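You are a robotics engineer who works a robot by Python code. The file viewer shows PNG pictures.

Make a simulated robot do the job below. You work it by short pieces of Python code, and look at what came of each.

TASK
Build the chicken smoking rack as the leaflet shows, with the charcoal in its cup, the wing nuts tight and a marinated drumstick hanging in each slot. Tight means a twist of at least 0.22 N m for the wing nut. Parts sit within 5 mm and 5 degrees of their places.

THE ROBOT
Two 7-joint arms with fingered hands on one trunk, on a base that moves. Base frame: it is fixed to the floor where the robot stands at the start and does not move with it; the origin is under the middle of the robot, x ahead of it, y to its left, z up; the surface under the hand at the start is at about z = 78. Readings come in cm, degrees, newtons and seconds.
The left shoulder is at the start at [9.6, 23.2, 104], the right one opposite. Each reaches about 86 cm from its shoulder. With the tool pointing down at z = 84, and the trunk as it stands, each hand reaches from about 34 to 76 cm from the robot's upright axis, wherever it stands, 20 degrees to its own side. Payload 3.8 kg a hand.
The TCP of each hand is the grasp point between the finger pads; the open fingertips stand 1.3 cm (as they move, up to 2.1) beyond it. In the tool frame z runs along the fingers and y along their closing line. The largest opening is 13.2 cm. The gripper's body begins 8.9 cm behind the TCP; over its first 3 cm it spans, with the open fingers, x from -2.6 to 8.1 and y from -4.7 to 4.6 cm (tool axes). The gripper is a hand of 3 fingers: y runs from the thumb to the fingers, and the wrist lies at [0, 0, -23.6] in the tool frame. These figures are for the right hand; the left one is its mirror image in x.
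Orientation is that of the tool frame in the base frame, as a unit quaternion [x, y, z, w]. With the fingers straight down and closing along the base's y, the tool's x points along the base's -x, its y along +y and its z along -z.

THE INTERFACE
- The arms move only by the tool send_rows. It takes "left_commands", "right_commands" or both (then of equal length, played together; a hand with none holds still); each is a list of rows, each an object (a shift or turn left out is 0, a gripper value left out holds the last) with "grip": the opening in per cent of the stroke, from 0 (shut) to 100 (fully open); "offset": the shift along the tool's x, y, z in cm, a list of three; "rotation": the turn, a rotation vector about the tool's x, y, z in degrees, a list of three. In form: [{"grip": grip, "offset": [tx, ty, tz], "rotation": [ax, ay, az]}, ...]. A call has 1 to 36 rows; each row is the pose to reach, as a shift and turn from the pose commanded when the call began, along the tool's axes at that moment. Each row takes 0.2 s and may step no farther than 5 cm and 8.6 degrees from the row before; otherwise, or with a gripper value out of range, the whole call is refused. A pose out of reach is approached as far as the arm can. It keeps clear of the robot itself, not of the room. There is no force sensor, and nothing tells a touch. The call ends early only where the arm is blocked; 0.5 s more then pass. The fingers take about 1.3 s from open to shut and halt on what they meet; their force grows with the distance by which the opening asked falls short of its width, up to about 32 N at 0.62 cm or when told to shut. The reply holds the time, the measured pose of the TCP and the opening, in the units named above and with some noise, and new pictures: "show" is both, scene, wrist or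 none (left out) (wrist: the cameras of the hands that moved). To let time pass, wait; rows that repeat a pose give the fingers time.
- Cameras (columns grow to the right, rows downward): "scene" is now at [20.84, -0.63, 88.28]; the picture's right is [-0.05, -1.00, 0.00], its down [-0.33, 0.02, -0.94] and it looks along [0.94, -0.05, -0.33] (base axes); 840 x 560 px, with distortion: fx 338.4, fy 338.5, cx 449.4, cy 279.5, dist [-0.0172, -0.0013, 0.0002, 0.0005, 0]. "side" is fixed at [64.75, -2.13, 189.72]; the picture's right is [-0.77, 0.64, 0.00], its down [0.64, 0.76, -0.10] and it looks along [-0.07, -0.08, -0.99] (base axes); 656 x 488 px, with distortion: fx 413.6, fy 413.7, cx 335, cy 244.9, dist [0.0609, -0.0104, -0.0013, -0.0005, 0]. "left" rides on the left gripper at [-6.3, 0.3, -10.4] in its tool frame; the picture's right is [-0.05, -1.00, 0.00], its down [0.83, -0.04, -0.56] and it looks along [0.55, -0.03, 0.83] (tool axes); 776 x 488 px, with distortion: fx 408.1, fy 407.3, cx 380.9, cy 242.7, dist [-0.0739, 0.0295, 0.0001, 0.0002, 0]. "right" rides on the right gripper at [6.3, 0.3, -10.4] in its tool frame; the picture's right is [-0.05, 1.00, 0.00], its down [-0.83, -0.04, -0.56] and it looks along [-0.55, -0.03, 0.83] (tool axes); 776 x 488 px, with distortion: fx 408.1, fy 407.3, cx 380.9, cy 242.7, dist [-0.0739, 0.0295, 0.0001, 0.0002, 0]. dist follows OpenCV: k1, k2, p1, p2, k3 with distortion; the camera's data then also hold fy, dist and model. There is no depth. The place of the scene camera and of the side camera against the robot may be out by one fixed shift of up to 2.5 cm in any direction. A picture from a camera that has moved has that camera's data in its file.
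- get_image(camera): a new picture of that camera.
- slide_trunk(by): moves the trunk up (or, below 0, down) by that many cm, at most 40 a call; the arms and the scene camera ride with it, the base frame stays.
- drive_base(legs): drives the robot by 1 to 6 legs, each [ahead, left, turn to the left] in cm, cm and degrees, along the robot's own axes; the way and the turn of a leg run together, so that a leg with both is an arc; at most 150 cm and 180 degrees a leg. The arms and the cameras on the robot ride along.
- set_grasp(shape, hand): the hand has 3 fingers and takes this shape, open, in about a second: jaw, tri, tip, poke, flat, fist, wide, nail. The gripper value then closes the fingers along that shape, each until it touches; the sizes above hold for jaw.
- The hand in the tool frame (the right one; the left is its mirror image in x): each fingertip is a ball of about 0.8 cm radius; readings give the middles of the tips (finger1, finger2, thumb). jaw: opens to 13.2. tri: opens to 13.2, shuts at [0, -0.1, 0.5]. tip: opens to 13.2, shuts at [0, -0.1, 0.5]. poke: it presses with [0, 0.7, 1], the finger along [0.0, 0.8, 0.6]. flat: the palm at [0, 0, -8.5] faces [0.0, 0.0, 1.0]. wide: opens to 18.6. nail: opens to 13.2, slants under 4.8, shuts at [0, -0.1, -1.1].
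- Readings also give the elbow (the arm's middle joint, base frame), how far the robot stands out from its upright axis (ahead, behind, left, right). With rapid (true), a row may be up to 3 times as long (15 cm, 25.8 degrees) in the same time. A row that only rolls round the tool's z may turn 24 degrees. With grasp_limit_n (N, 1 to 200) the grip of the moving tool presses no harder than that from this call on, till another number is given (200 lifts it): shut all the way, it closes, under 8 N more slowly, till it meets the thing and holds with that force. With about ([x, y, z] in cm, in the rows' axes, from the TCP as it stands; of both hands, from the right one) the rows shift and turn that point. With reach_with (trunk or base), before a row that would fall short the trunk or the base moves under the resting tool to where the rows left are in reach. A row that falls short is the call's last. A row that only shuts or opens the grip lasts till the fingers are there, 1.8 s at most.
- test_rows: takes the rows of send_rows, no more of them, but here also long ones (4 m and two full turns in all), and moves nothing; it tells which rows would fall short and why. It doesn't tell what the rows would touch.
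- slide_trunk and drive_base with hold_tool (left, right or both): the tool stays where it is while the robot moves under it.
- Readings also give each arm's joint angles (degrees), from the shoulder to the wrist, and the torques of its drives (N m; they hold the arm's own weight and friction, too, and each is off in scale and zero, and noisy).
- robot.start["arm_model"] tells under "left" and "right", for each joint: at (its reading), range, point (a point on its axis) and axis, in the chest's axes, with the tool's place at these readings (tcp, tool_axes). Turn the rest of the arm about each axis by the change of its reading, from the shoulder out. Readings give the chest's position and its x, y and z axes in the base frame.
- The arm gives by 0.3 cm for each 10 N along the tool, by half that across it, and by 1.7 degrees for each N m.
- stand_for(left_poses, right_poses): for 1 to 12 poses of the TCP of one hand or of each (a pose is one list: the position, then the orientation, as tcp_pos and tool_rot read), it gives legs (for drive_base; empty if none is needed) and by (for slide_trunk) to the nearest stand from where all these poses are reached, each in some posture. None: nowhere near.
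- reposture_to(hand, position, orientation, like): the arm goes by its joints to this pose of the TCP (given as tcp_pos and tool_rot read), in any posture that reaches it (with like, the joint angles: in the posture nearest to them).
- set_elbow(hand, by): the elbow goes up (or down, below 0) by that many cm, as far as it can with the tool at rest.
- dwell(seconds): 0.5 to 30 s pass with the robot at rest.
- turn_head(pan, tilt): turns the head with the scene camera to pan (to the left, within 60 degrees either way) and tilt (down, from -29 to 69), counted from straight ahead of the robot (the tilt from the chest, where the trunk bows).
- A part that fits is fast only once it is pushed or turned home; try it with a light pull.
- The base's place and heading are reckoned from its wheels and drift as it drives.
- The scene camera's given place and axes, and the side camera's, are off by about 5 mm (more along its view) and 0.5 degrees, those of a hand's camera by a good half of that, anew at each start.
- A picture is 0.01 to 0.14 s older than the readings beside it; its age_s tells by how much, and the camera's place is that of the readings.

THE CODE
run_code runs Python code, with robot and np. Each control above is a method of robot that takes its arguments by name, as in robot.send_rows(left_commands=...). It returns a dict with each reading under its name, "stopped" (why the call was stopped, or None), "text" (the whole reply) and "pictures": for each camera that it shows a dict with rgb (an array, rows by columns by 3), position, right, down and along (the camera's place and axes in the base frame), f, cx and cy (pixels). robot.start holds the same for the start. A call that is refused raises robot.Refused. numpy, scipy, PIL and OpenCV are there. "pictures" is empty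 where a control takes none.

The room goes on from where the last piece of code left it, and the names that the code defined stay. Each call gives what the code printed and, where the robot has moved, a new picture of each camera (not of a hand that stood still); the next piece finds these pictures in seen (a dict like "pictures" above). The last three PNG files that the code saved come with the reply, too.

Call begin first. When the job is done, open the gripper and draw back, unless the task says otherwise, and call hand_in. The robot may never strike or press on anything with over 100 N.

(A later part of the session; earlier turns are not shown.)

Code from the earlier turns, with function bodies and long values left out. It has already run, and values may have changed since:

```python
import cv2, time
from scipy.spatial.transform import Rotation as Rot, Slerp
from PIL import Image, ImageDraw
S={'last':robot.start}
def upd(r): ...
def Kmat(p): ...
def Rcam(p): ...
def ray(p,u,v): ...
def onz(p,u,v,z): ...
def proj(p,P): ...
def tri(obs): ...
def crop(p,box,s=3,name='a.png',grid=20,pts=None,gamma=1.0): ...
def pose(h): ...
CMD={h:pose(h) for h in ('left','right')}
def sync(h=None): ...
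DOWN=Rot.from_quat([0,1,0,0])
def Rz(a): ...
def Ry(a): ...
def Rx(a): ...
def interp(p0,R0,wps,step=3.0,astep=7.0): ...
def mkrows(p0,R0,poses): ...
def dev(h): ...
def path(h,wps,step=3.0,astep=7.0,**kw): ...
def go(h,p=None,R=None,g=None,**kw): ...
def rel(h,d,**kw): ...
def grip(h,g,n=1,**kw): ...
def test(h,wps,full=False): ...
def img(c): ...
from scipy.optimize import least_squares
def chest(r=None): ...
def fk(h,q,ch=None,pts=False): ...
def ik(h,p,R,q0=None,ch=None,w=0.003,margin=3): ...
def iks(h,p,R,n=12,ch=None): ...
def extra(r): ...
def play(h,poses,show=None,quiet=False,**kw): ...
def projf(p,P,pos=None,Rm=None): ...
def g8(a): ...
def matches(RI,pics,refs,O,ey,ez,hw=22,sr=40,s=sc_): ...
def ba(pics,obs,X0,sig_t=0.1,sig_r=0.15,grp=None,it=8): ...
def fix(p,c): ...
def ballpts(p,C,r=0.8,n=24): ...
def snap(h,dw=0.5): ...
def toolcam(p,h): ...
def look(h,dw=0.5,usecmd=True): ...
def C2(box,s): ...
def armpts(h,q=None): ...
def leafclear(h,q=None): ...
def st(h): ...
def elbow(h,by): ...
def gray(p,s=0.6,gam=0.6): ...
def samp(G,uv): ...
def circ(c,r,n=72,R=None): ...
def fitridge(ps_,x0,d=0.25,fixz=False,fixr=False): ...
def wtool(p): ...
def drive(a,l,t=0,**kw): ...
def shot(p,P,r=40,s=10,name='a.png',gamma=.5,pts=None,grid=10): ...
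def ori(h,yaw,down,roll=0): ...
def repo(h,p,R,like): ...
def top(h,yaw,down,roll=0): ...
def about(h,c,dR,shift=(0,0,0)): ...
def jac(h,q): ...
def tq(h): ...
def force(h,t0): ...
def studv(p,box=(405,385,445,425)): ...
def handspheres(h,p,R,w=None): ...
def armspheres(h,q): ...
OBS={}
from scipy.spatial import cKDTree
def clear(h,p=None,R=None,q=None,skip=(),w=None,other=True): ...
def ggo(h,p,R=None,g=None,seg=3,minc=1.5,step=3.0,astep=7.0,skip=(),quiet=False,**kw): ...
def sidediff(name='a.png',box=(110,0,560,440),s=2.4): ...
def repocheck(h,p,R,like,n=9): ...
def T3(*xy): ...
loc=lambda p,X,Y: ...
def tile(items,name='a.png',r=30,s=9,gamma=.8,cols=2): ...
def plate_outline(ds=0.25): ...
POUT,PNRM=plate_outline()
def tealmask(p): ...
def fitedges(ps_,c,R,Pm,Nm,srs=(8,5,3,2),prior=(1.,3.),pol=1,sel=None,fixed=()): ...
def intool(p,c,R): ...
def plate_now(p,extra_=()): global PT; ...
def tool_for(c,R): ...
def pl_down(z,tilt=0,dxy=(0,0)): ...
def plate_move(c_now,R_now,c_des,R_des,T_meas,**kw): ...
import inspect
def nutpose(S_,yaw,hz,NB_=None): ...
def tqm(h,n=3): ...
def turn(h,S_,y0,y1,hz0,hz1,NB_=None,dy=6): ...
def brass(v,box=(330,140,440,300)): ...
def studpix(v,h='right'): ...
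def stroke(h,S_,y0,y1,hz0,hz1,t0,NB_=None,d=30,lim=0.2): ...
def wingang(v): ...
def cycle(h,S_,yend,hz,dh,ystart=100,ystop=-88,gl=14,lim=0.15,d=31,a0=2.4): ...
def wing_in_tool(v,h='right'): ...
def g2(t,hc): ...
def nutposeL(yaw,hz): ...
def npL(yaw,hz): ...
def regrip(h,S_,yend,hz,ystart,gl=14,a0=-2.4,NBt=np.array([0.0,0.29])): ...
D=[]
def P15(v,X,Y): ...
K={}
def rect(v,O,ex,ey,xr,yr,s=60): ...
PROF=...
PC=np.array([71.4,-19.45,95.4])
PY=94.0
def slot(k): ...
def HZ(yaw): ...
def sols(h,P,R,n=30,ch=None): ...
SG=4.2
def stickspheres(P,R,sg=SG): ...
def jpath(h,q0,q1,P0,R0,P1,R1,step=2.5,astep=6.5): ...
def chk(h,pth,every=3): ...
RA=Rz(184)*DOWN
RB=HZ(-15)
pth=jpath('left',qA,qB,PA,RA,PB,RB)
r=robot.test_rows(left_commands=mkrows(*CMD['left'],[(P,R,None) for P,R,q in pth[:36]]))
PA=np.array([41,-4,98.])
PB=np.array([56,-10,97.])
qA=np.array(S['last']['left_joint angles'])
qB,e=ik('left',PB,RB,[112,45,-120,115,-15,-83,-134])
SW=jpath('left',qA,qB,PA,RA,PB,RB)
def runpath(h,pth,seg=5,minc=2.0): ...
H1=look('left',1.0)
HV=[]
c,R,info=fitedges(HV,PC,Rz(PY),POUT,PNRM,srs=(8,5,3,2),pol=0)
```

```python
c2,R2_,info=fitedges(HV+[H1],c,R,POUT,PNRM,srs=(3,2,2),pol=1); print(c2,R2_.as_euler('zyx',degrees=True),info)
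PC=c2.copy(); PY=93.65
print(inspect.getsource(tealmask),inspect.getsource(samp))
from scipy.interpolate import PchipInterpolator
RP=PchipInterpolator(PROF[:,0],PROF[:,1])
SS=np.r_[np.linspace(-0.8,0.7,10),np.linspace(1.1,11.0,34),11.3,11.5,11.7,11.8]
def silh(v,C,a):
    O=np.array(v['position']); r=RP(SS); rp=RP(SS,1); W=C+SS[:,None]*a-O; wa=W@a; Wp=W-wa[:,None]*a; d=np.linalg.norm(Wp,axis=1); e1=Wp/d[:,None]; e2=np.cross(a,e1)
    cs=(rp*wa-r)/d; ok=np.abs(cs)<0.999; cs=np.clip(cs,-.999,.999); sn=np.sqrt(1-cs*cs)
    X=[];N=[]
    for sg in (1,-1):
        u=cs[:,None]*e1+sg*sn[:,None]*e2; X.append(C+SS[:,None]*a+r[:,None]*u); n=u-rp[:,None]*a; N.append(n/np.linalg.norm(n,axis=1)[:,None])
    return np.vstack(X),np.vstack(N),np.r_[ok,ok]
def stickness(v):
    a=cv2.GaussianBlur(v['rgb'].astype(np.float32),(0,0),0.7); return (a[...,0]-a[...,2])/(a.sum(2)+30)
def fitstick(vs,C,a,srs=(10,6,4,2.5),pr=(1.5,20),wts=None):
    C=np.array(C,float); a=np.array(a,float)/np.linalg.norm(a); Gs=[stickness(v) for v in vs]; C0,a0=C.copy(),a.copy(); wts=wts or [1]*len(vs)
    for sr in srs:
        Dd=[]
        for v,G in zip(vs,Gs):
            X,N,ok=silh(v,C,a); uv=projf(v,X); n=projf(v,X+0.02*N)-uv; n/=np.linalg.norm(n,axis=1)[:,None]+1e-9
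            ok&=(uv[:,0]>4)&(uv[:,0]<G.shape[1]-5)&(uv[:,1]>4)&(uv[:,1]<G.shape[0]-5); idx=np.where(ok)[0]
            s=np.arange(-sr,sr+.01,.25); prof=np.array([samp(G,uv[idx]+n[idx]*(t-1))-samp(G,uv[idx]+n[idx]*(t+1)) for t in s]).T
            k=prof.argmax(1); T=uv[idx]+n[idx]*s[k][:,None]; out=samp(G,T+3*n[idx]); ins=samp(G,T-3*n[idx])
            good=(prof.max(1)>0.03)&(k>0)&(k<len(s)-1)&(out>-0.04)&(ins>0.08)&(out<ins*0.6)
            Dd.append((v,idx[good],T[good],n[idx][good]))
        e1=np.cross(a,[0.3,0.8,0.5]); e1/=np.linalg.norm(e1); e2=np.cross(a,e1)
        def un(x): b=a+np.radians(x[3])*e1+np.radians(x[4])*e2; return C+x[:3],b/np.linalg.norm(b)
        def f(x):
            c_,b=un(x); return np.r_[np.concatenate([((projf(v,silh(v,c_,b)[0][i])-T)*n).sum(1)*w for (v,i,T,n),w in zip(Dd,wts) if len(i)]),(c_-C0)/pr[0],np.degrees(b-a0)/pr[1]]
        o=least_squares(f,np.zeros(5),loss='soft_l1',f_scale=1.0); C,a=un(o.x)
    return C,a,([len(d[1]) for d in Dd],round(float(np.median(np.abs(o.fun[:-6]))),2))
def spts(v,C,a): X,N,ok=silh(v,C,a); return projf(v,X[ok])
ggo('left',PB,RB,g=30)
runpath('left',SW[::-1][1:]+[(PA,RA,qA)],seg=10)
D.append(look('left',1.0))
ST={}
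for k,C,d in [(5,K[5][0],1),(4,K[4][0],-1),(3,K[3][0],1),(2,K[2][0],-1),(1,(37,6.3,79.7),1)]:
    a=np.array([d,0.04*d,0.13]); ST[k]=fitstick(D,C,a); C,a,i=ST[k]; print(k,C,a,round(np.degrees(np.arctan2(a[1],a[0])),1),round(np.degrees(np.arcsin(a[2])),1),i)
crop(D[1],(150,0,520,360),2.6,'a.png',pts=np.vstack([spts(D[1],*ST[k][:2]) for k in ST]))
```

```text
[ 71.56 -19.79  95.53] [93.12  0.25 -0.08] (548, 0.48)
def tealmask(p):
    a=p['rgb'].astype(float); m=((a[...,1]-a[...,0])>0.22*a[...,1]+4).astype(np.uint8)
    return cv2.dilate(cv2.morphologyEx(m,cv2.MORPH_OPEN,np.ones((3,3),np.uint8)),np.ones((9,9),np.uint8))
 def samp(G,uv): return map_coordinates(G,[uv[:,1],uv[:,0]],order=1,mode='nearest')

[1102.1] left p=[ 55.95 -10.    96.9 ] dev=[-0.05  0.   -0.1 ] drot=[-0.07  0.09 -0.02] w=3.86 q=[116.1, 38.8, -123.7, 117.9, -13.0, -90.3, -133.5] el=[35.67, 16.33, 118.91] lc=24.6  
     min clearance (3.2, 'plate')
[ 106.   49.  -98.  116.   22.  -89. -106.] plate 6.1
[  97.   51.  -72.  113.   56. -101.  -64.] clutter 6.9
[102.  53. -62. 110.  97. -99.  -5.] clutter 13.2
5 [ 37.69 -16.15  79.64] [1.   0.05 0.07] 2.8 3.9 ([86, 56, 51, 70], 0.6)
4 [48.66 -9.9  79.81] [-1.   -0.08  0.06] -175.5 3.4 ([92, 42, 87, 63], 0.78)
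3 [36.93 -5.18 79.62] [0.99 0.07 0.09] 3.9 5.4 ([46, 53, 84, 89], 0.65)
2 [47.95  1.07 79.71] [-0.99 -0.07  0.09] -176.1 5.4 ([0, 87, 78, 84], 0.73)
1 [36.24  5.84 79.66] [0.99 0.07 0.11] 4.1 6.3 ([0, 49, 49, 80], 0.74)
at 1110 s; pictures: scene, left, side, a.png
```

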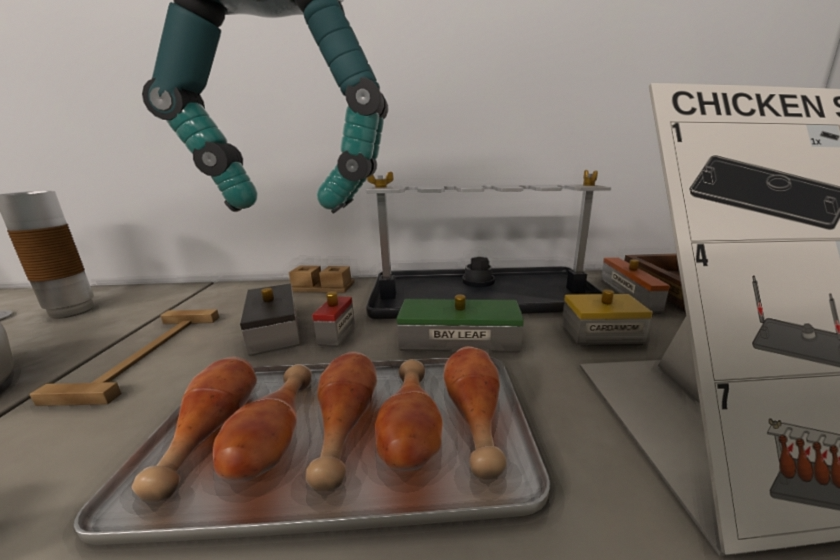

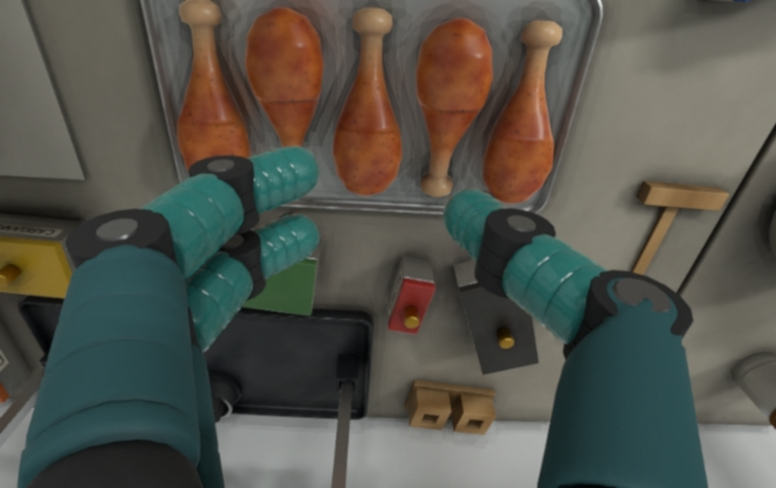

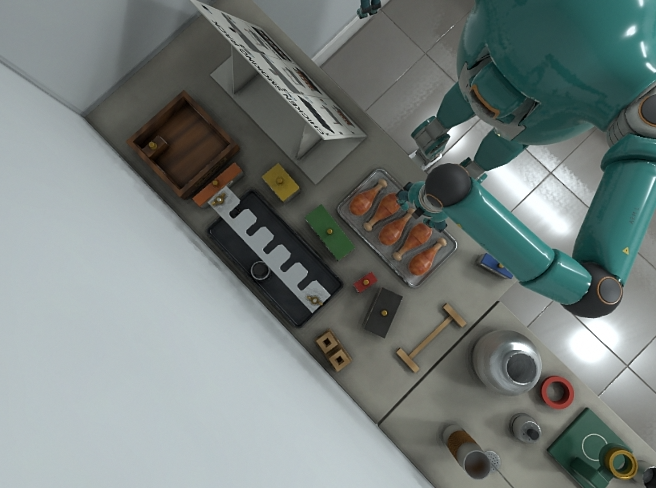

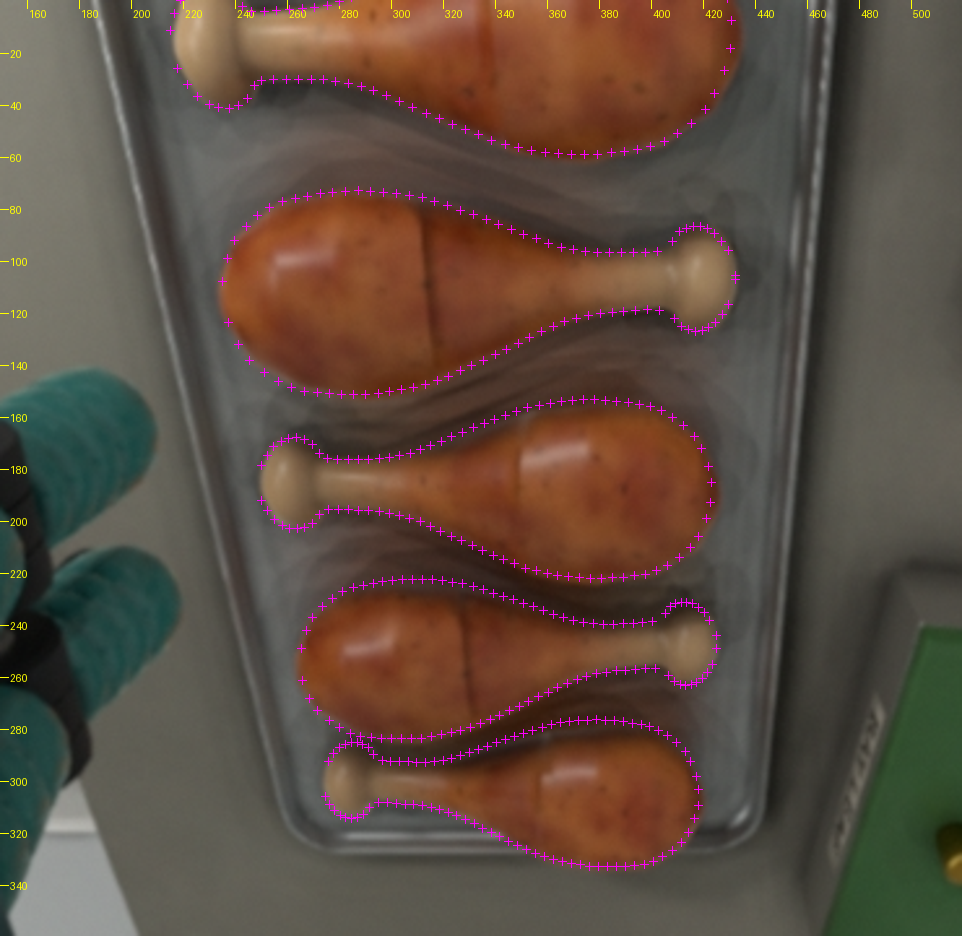

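```python
for z in [78.5,79,79.5,80]: print(z,onz(*P15(D[0],450,328),z).round(2),onz(*P15(D[1],462,490),z).round(2))
def gpose(C,a,lean,sg=SG,y0=-0.2,z0=0.3):
    a=np.array(a)/np.linalg.norm(a); z=np.array([0,0,-1.]); z=z-a*(z@a); z/=np.linalg.norm(z); R=Rot.from_matrix(np.c_[a,np.cross(z,a),z])
    R=Rot.from_rotvec(np.radians(lean)*a*np.sign(a[0]))*R
    return C+sg*a-R.apply([0,y0,z0]),R
def avec(yaw,sl=7): return np.array([np.cos(np.radians(yaw))*np.cos(np.radians(sl)),np.sin(np.radians(yaw))*np.cos(np.radians(sl)),np.sin(np.radians(sl))])
def fingerpts(P,R,w):
    t=w/2+0.85; out={}
    for nm,x,s in [('fk',-1.2,1),('fm',1.2,1),('th',0,-1)]:
        L=np.array([(x,s*(t+1.45*f),0.45-2.6*f) for f in np.linspace(0,1,5)]); out[nm]=(P+R.apply(L),np.array([.8,.85,.88,.9,1.05]))
    return out
def sdist(X,C,a):
    s=(X-C)@a; rr=np.linalg.norm(X-C-s[:,None]*a,axis=1); ss=np.linspace(-.85,11.85,128)
    d=np.hypot(s[:,None]-ss,rr[:,None]-RP(ss)).min(1); return np.where((s>-.85)&(s<11.85)&(rr<RP(np.clip(s,-.85,11.85))),-d,d)
def fclear(P,R,w,sticks):
    for nm,(X,r) in fingerpts(P,R,w).items(): print('  ',nm,X[0].round(2),{k:round(float((sdist(X,*v[:2])-r).min()),2) for k,v in sticks.items()})
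for k in ST: C,a,i=ST[k]; ST[k]=(np.r_[C[:2],79.68],avec(np.degrees(np.arctan2(a[1],a[0]))))
for lean in [0,10,15]:
    P,R=gpose(*ST[5],lean); print(lean,P,R.apply([0,0,-1]).round(2)); fclear(P,R,3.4,{k:ST[k] for k in (5,4)})
```

```text
78.5 [ 39.31 -20.34  78.5 ] [ 39.39 -20.46  78.5 ]
79 [ 39.41 -20.05  79.  ] [ 39.5  -19.96  79.  ]
79.5 [ 39.52 -19.75  79.5 ] [ 39.6  -19.46  79.5 ]
80 [ 39.62 -19.46  80.  ] [ 39.7  -18.95  80.  ]
0 [ 41.83 -16.15  80.49] [-0.12 -0.01  0.99]
   fk [ 40.82 -18.76  79.9 ] {5: 1.12, 4: 5.04}
   fm [ 43.19 -18.64  80.19] {5: 0.21, 4: 5.31}
   th [ 41.76 -13.6   80.04] {5: 0.3, 4: -0.78}
10 [ 41.83 -16.2   80.45] [-0.11 -0.18  0.98]
   fk [ 40.87 -18.68  79.43] {5: 1.12, 4: 5.03}
   fm [ 43.25 -18.57  79.72] {5: 0.21, 4: 5.29}
   th [ 41.71 -13.62  80.45] {5: 0.3, 4: -0.28}
15 [ 41.84 -16.22  80.43] [-0.1  -0.26  0.96]
   fk [ 40.9  -18.62  79.2 ] {5: 1.12, 4: 5.01}
   fm [ 43.27 -18.5   79.49] {5: 0.21, 4: 5.26}
   th [ 41.68 -13.65  80.65] {5: 0.3, 4: -0.07}
at 1110 s; pictures: none, as the robot has not moved
```

```python
P5,R5=gpose(*ST[5],12,y0=-0.3,z0=0.45); fclear(P5,R5,3.4,{k:ST[k] for k in (5,4)})
elbow('left',8)
ggo('left',P5+[0,0,11],R5,g=26,skip=('clutter',))
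ggo('left',P5+R5.apply([0,0,-4.5]),R5,skip=('clutter',))
v=look('left',1.0)
C,a,i=fitstick([v],*ST[5],pr=(0.4,3)); print(C,a,i,ST[5])
crop(v,(150,0,620,488),2,'a.png',pts=np.vstack([spts(v,*ST[k]) for k in (5,4)]))
```

```text
fk [ 40.87 -18.79  79.46] {5: 1.21, 4: 5.13}
   fm [ 43.25 -18.67  79.75] {5: 0.3, 4: 5.39}
   th [ 41.69 -13.76  80.66] {5: 0.2, 4: -0.03}
[1111.7] left p=[41.04 -3.95 98.1 ] dev=[0.04 0.05 0.1 ] drot=[-0.23 -0.01  0.01] w=3.86 q=[121.7, 57.7, -86.5, 110.6, 107.3, -81.6, -8.6] el=[31.87, 24.29, 125.24] lc=25.5  
[1113.6] left p=[ 41.62 -16.28  91.65] dev=[-0.21  0.06  0.08] drot=[0.14 0.02 0.05] w=3.36 q=[122.5, 25.7, -92.6, 91.0, 98.3, -85.4, 2.8] el=[35.46, 7.12, 122.54] lc=9.6  
     min clearance (5.6, 'leaflet')
[1114.6] left p=[ 41.26 -17.38  85.04] dev=[-0.08 -0.08  0.1 ] drot=[0.14 0.02 0.05] w=3.36 q=[117.4, 20.6, -96.7, 88.4, 93.3, -80.5, 5.3] el=[35.62, 5.41, 118.49] lc=5.9  
     min clearance (3.9, 'leaflet')
[ 37.87 -16.07  79.43] [0.99 0.07 0.09] ([48], 0.9) (array([ 37.69, -16.15,  79.68]), array([0.99, 0.05, 0.12]))
at 1116 s; pictures: scene, left, side, a.png
```

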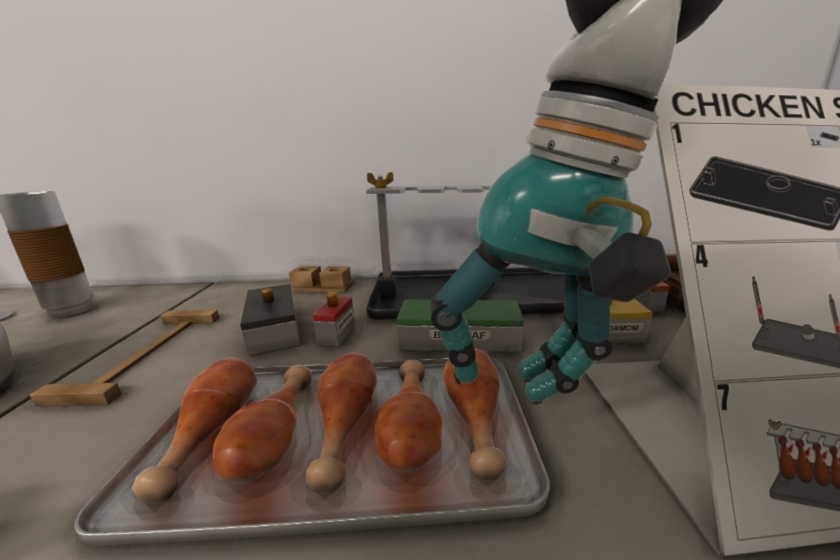

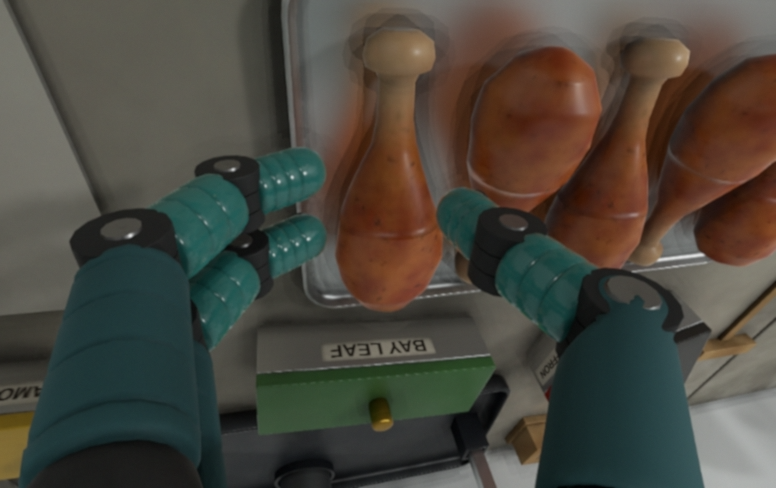

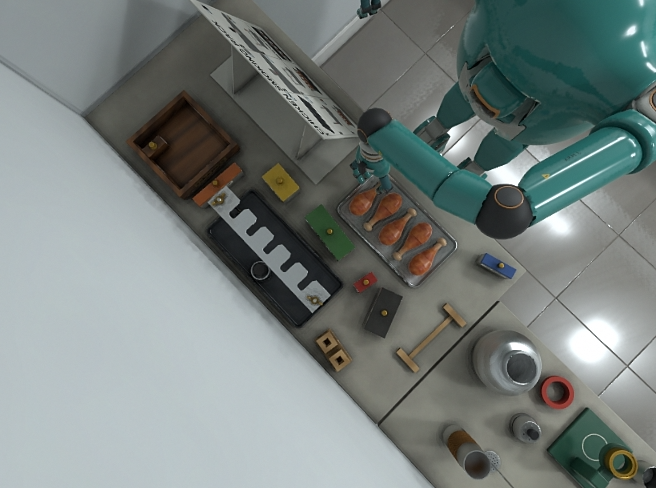

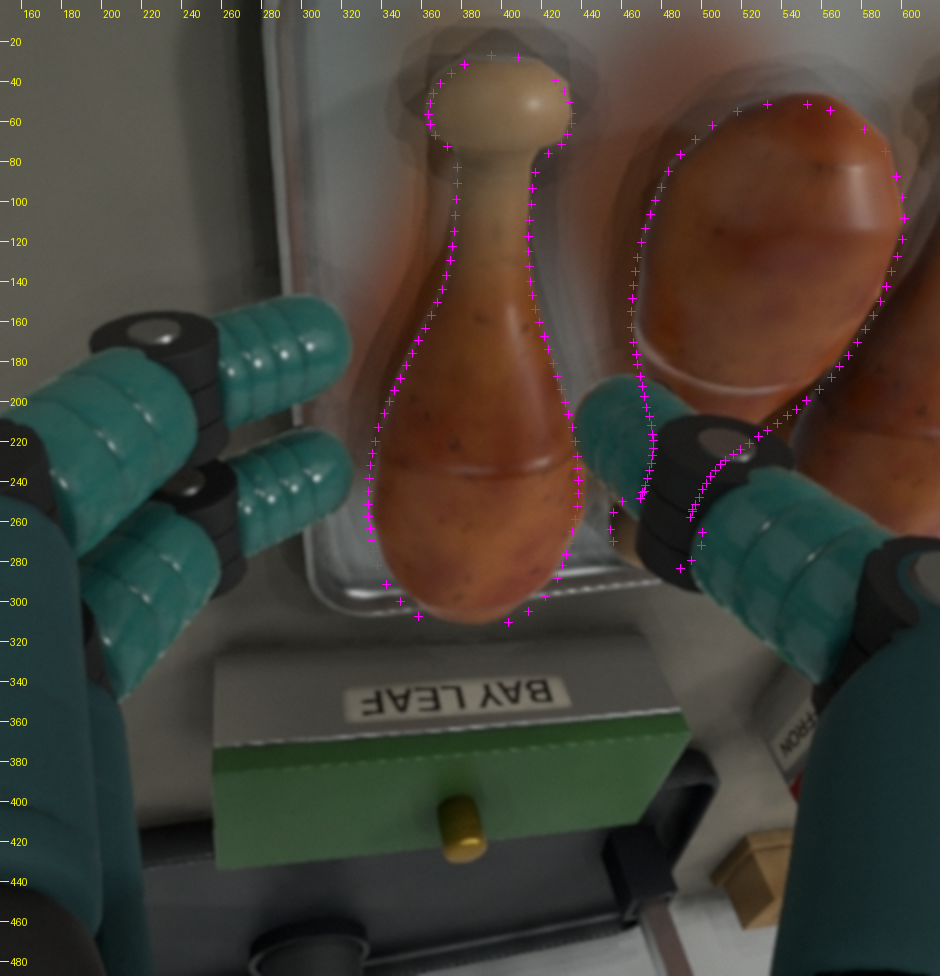

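```python
def descend(h,P,R,ds=(3,2,1.2,0.6,0.25,0),lim=4):
    t0=None
    for d in ds:
        go(h,P+R.apply([0,0,-d]),R,quiet=True,step=1.2); t=tqm(h,1)
        if t0 is None: t0=t
        F=force(h,t0); print(d,dev(h)[0],F.round(1))
        if F[2]<-lim: print('contact'); break
    return t0
t0=descend('left',P5+[0.1,0.05,-0.1],R5)
va=look('left')
grip('left',0,grasp_limit_n=7); grip('left',0,n=2)
vb=look('left'); print(vb['tips'],force('left',t0))
ims=[np.array(crop(w,(180,0,600,488),1.4,'tmp_.jpg',gamma=0.8)) for w in [va,vb]]
Image.fromarray(np.hstack(ims)).save('a.png')
```

```text
3 [ 0.   -0.31 -0.03] [0. 0. 0.]
2 [-0.16 -0.16  0.08] [-0.1  0.5  1.5]
1.2 [-0.19 -0.12 -0.  ] [0.1 0.7 0.9]
0.6 [-0.15 -0.1  -0.16] [0.1 1.  1.7]
0.25 [-0.14 -0.04  0.08] [-0.4  0.1  0.6]
0 [-0.23 -0.06  0.09] [-0.3 -0.2 -1.4]
[1124.8] left p=[ 41.82 -16.28  80.29] dev=[-0.11  0.01 -0.18] drot=[ 0.14  0.03 -0.06] w=2.03 q=[112.9, 19.9, -99.2, 86.9, 89.1, -77.5, 5.0] el=[36.17, 5.61, 115.85] lc=5.8  
[1125.9] left p=[ 41.83 -16.26  80.28] dev=[-0.1   0.03 -0.19] drot=[ 0.14  0.03 -0.06] w=1.8 q=[112.9, 19.9, -99.2, 86.9, 89.1, -77.5, 5.1] el=[36.17, 5.61, 115.85] lc=5.8  
[[-1.22  1.09  0.46]
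 [ 1.25  1.83  0.54]
 [ 0.02 -1.98  0.36]] [-0.09 -0.05  0.61]
at 1127 s; pictures: scene, left, side, a.png
```

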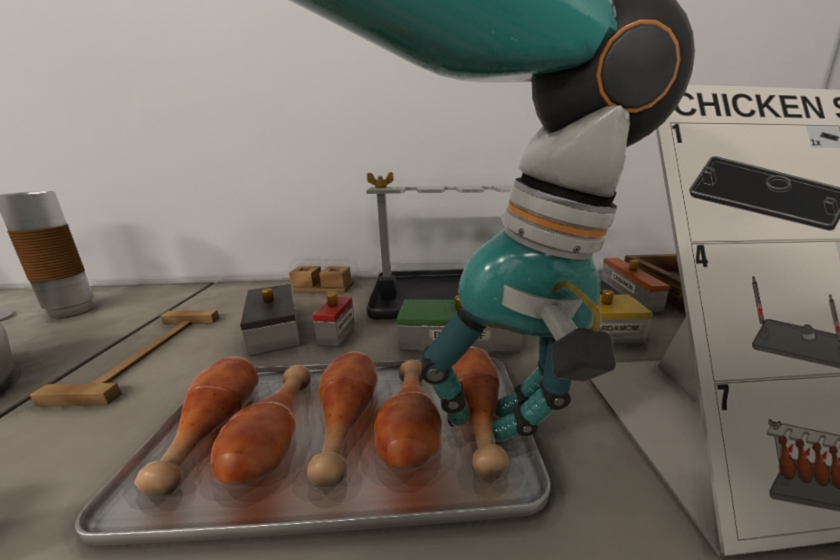

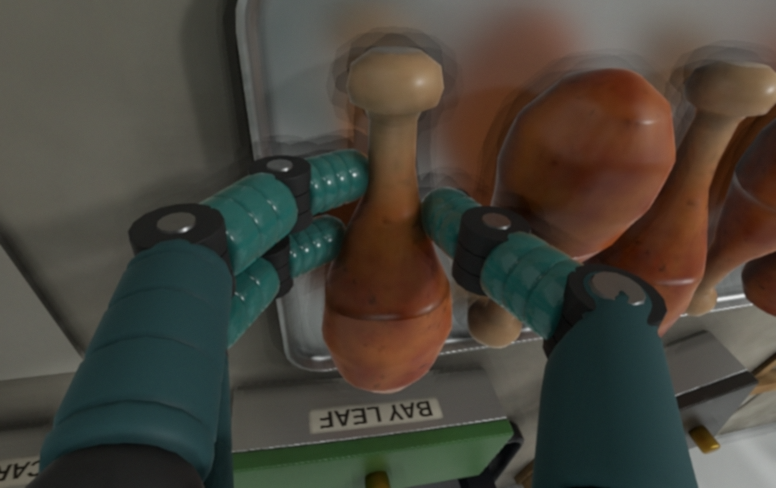

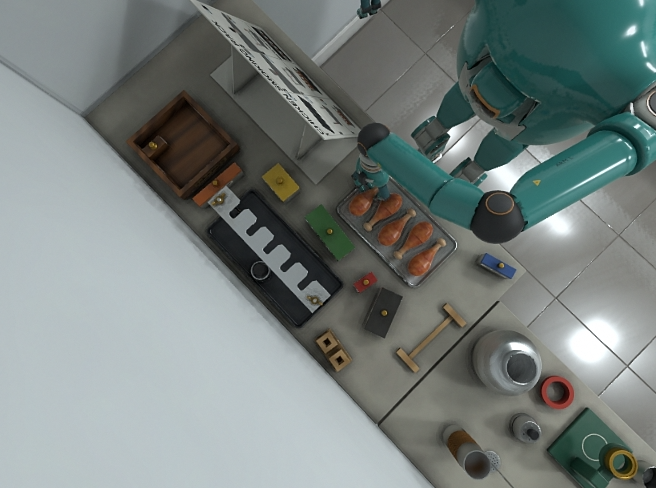

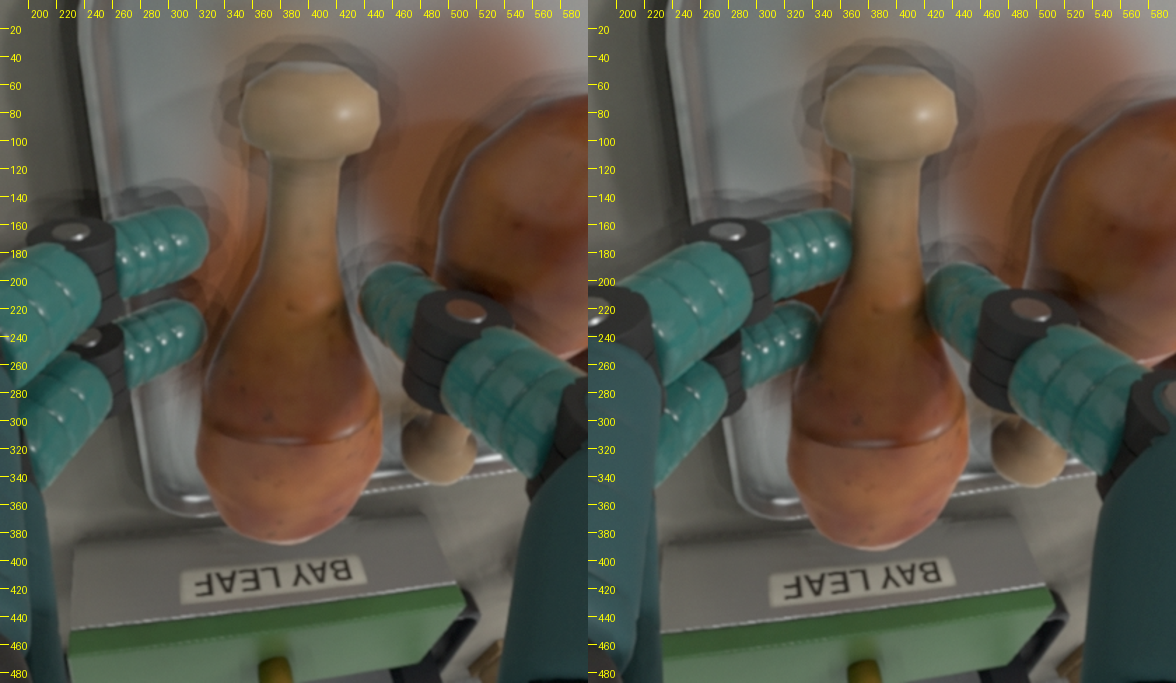

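```python
def inhand(v,C=None,a=None,extra=(),pr=(1.0,15)):
    T,R=v['tool']; tc=toolcam(v,'left')
    C=np.array([-SG,-0.3,0.45]) if C is None else C; a=np.array([1,0,0.]) if a is None else a
    C,a,i=fitstick([tc],C,a,pr=pr); return C,a,i
grip('left',0,n=2,grasp_limit_n=15)
vc=look('left'); print(inhand(vc),vc['tips'].round(2).tolist())
rel('left',[0,0,2],step=0.5)
vd=look('left',1.0); Ch,ah,i=inhand(vd); print(Ch,ah,i,vd['tips'].round(2).tolist(),force('left',t0))
ims=[np.array(crop(w,(180,0,600,488),1.4,'tmp_.jpg',gamma=0.8,pts=spts(toolcam(w,'left'),Ch,ah))) for w in [vc,vd]]
Image.fromarray(np.hstack(ims)).save('a.png')
```

```text
[1128.9] left p=[ 41.83 -16.26  80.27] dev=[-0.1   0.03 -0.2 ] drot=[ 0.14  0.03 -0.06] w=1.73 q=[112.9, 19.9, -99.2, 86.9, 89.1, -77.5, 5.1] el=[36.17, 5.61, 115.85] lc=5.8  
(array([-3.73, -0.29,  0.92]), array([ 1.  , -0.02,  0.  ]), ([37], 0.65)) [[-1.17, 1.01, 0.51], [1.21, 1.72, 0.49], [0.02, -1.98, 0.36]]
[1132.1] left p=[ 41.85 -16.31  82.42] dev=[-0.08 -0.02 -0.05] drot=[ 0.03  0.02 -0.07] w=1.73 q=[115.5, 21.1, -98.7, 88.4, 91.4, -78.1, 4.9] el=[35.78, 5.89, 117.38] lc=5.7  
[-3.24 -0.56  1.25] [1.   0.03 0.03] ([44], 0.77) [[-1.22, 0.86, 0.48], [1.21, 1.72, 0.49], [0.02, -1.89, 0.42]] [0.6  0.91 2.22]
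at 1134 s; pictures: scene, left, side, a.png
```

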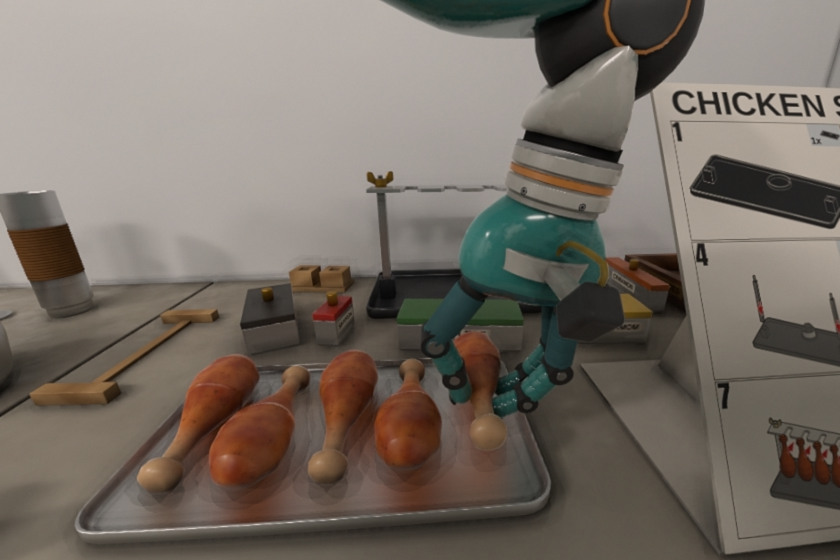

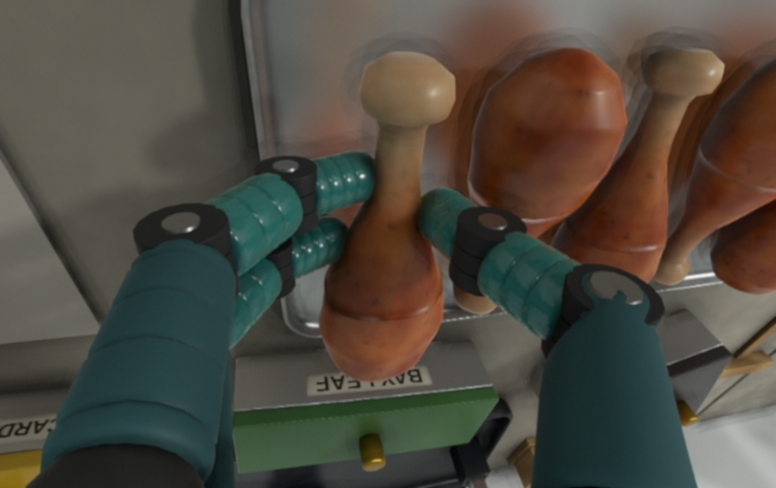

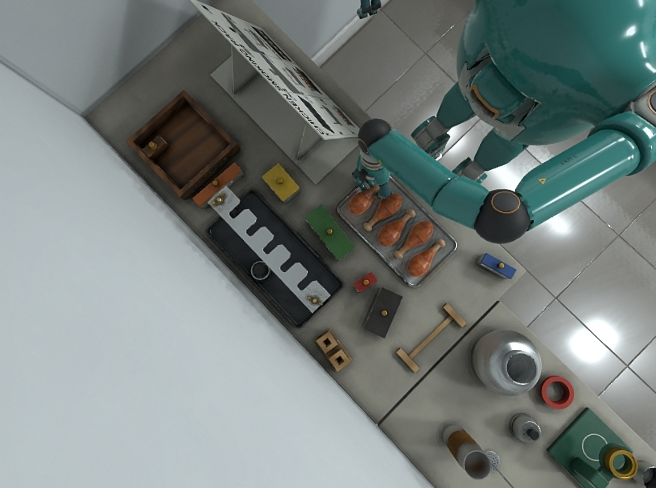

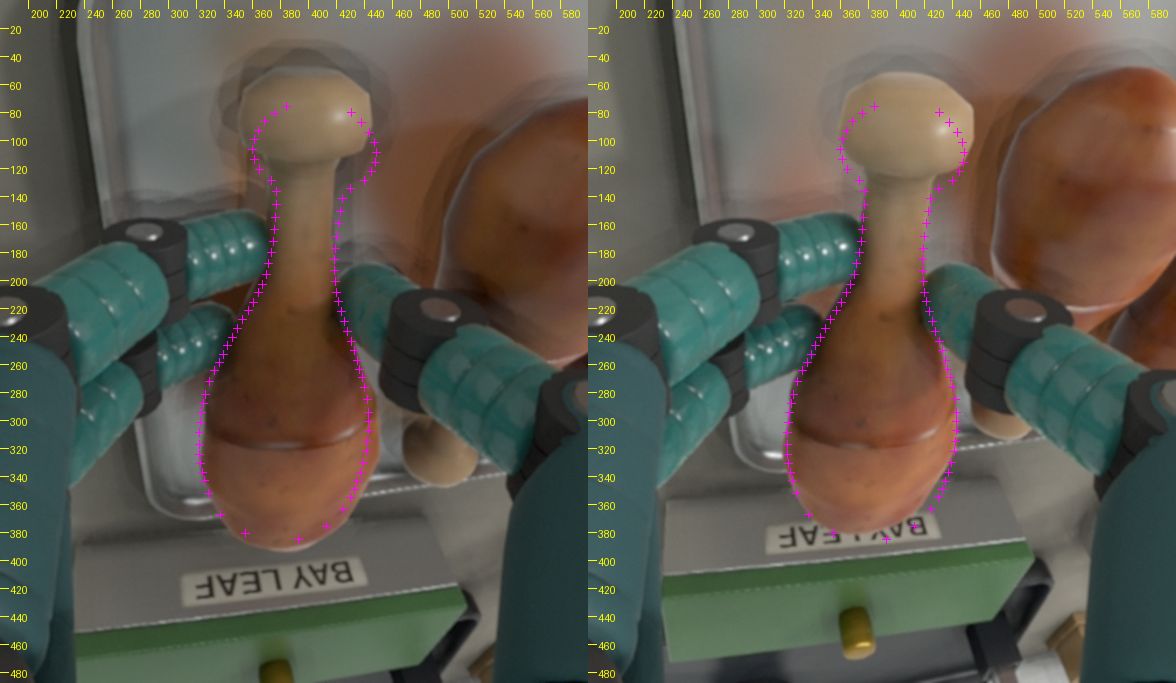

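```python
upd(robot.dwell(seconds=2)); ve=look('left')
grip('left',0,n=2,grasp_limit_n=24)
vf=look('left',2.0)
rel('left',[0,1,2],step=0.7)
vg=look('left',2.0); print(vg['tips'].round(2).tolist())
ims=[np.array(crop(w,(290,30,480,410),1.7,'tmp_.jpg',gamma=0.8)) for w in [vd,ve,vf,vg]]
Image.fromarray(np.hstack(ims)).save('a.png')
```

```text
[1136.6] left p=[ 41.85 -16.3   82.47] dev=[-0.08 -0.01  0.  ] drot=[ 0.03  0.02 -0.07] w=1.71 q=[115.5, 21.1, -98.7, 88.4, 91.4, -78.2, 4.9] el=[35.69, 6.03, 117.46] lc=5.7  
[1139.9] left p=[ 41.79 -15.33  84.39] dev=[-0.14 -0.04 -0.08] drot=[ 0.03  0.02 -0.07] w=1.7 q=[116.9, 23.9, -97.5, 91.2, 92.4, -79.5, 4.9] el=[36.12, 7.05, 118.7] lc=6.5  
[[-1.22, 0.86, 0.48], [1.21, 1.72, 0.49], [-0.03, -1.76, 0.21]]
at 1142 s; pictures: scene, left, side, a.png
```

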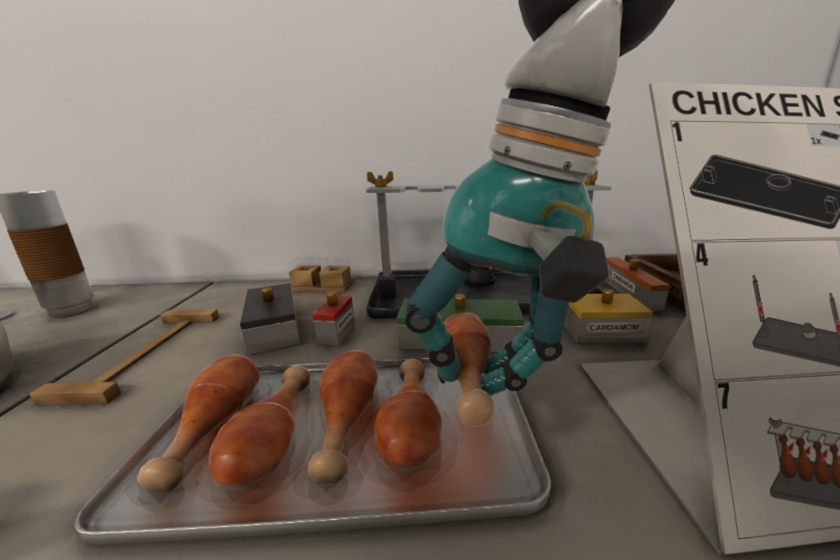

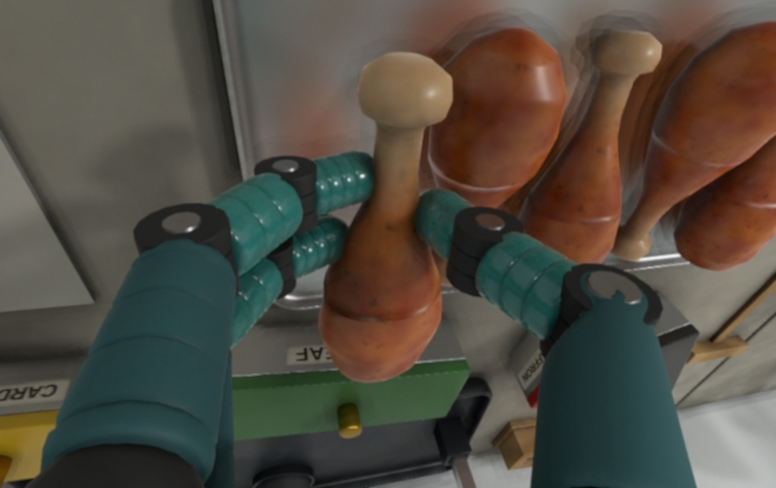

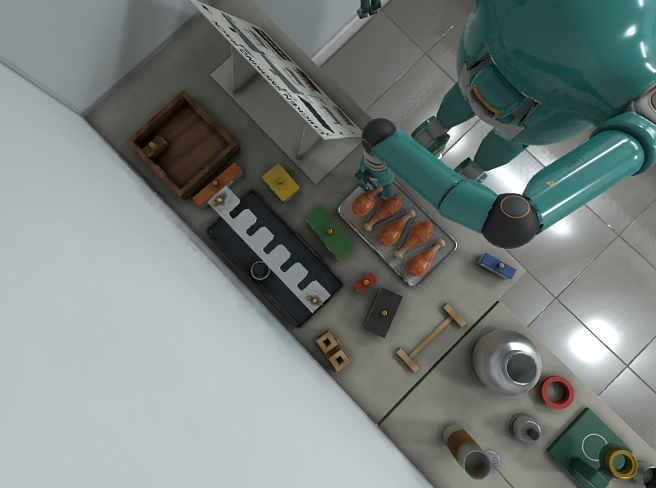

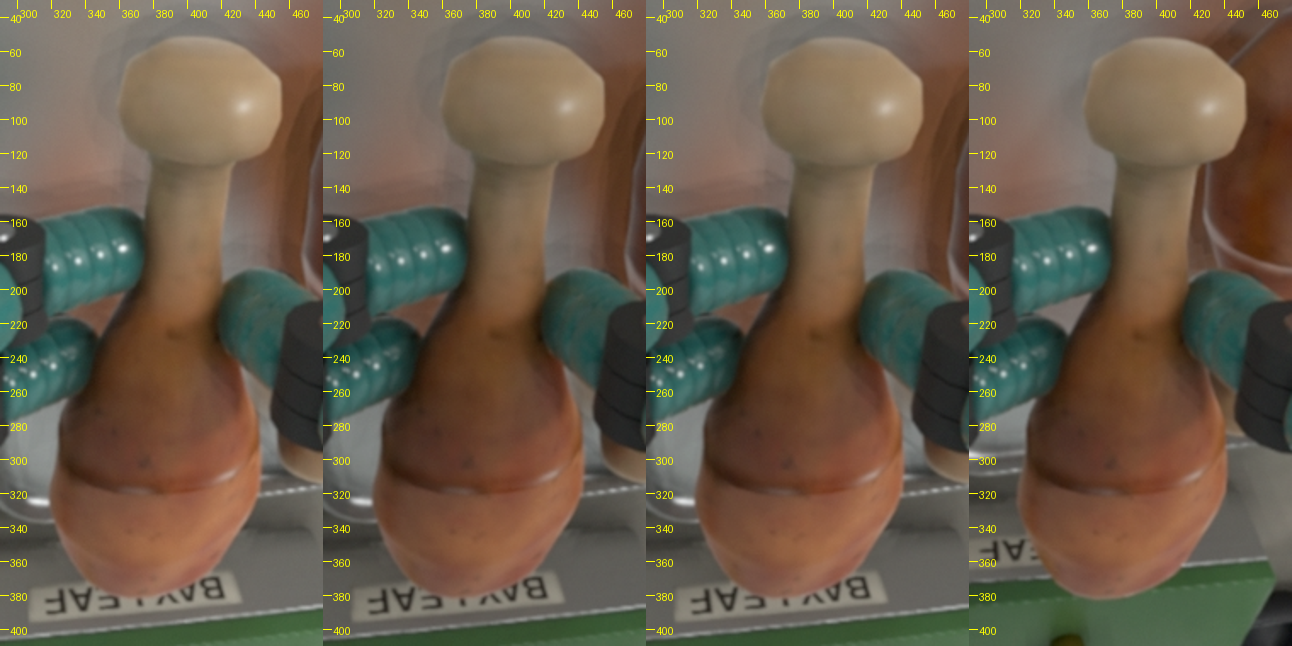

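```python
ggo('left',np.array([41.5,-12,91.]),Rx(5)*Rz(184)*Ry(3)*DOWN,skip=('clutter',),step=2,astep=4)
ggo('left',PA,RA,skip=('clutter',),step=2,astep=4)
v=look('left'); print(v['tips'].round(2).tolist())
runpath('left',SW,seg=10)
vh=look('left',1.0); print(vh['tips'].round(2).tolist())
def inhand(v,C=None,a=None,pr=(1.0,15)):
    tc=toolcam(v,'left'); best=None
    for C0,a0 in ([(C,a)] if C is not None else [])+[(np.array([-4.0+dx,-0.45,z]),np.array([1,0.02,sl])) for dx in (0,0.3) for z,sl in [(0.45,0),(0.1,0.1)]]:
        C1,a1,i=fitstick([tc],C0,a0,srs=(16,10,6,4,2.5),pr=pr)
        sc=i[0][0]-10*i[1]
        if best is None or sc>best[0]: best=(sc,C1,a1,i)
    return best[1:]
Ch,ah,i=inhand(vh); print(Ch,ah,i)
crop(vh,(180,0,600,488),2,'a.png',gamma=0.8,pts=spts(toolcam(vh,'left'),Ch,ah))
```

```text
[1143.6] left p=[ 41.6  -11.93  91.09] dev=[0.1  0.07 0.09] drot=[-0.06  0.19  0.04] w=1.7 q=[119.3, 38.0, -91.6, 101.1, 98.5, -79.1, 0.7] el=[35.69, 14.47, 122.07] lc=13.6  
     min clearance (6.9, 'leaflet')
[1145.7] left p=[41.02 -4.1  98.1 ] dev=[ 0.02 -0.1   0.1 ] drot=[-0.11 -0.    0.36] w=1.7 q=[120.8, 57.3, -86.3, 110.2, 106.8, -81.8, -8.3] el=[31.67, 24.1, 125.02] lc=25.4  
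     min clearance (12.2, 'leaflet')
[[-1.19, 0.8, 0.44], [1.21, 1.72, 0.49], [-0.03, -1.76, 0.21]]
[ 122.   52. -102.  113.   69.  -82.  -54.] clutter 7.3
[ 128.   42. -123.  116.   31.  -80.  -86.] plate 6.8
[ 120.   36. -128.  118.  -10.  -91. -129.] clutter 8.3
[[-1.19, 0.8, 0.44], [1.25, 1.55, 0.45], [-0.03, -1.76, 0.21]]
[-3.82 -0.46  0.68] [1.   0.03 0.05] ([44], 1.01)
at 1154 s; pictures: scene, left, side, a.png
```

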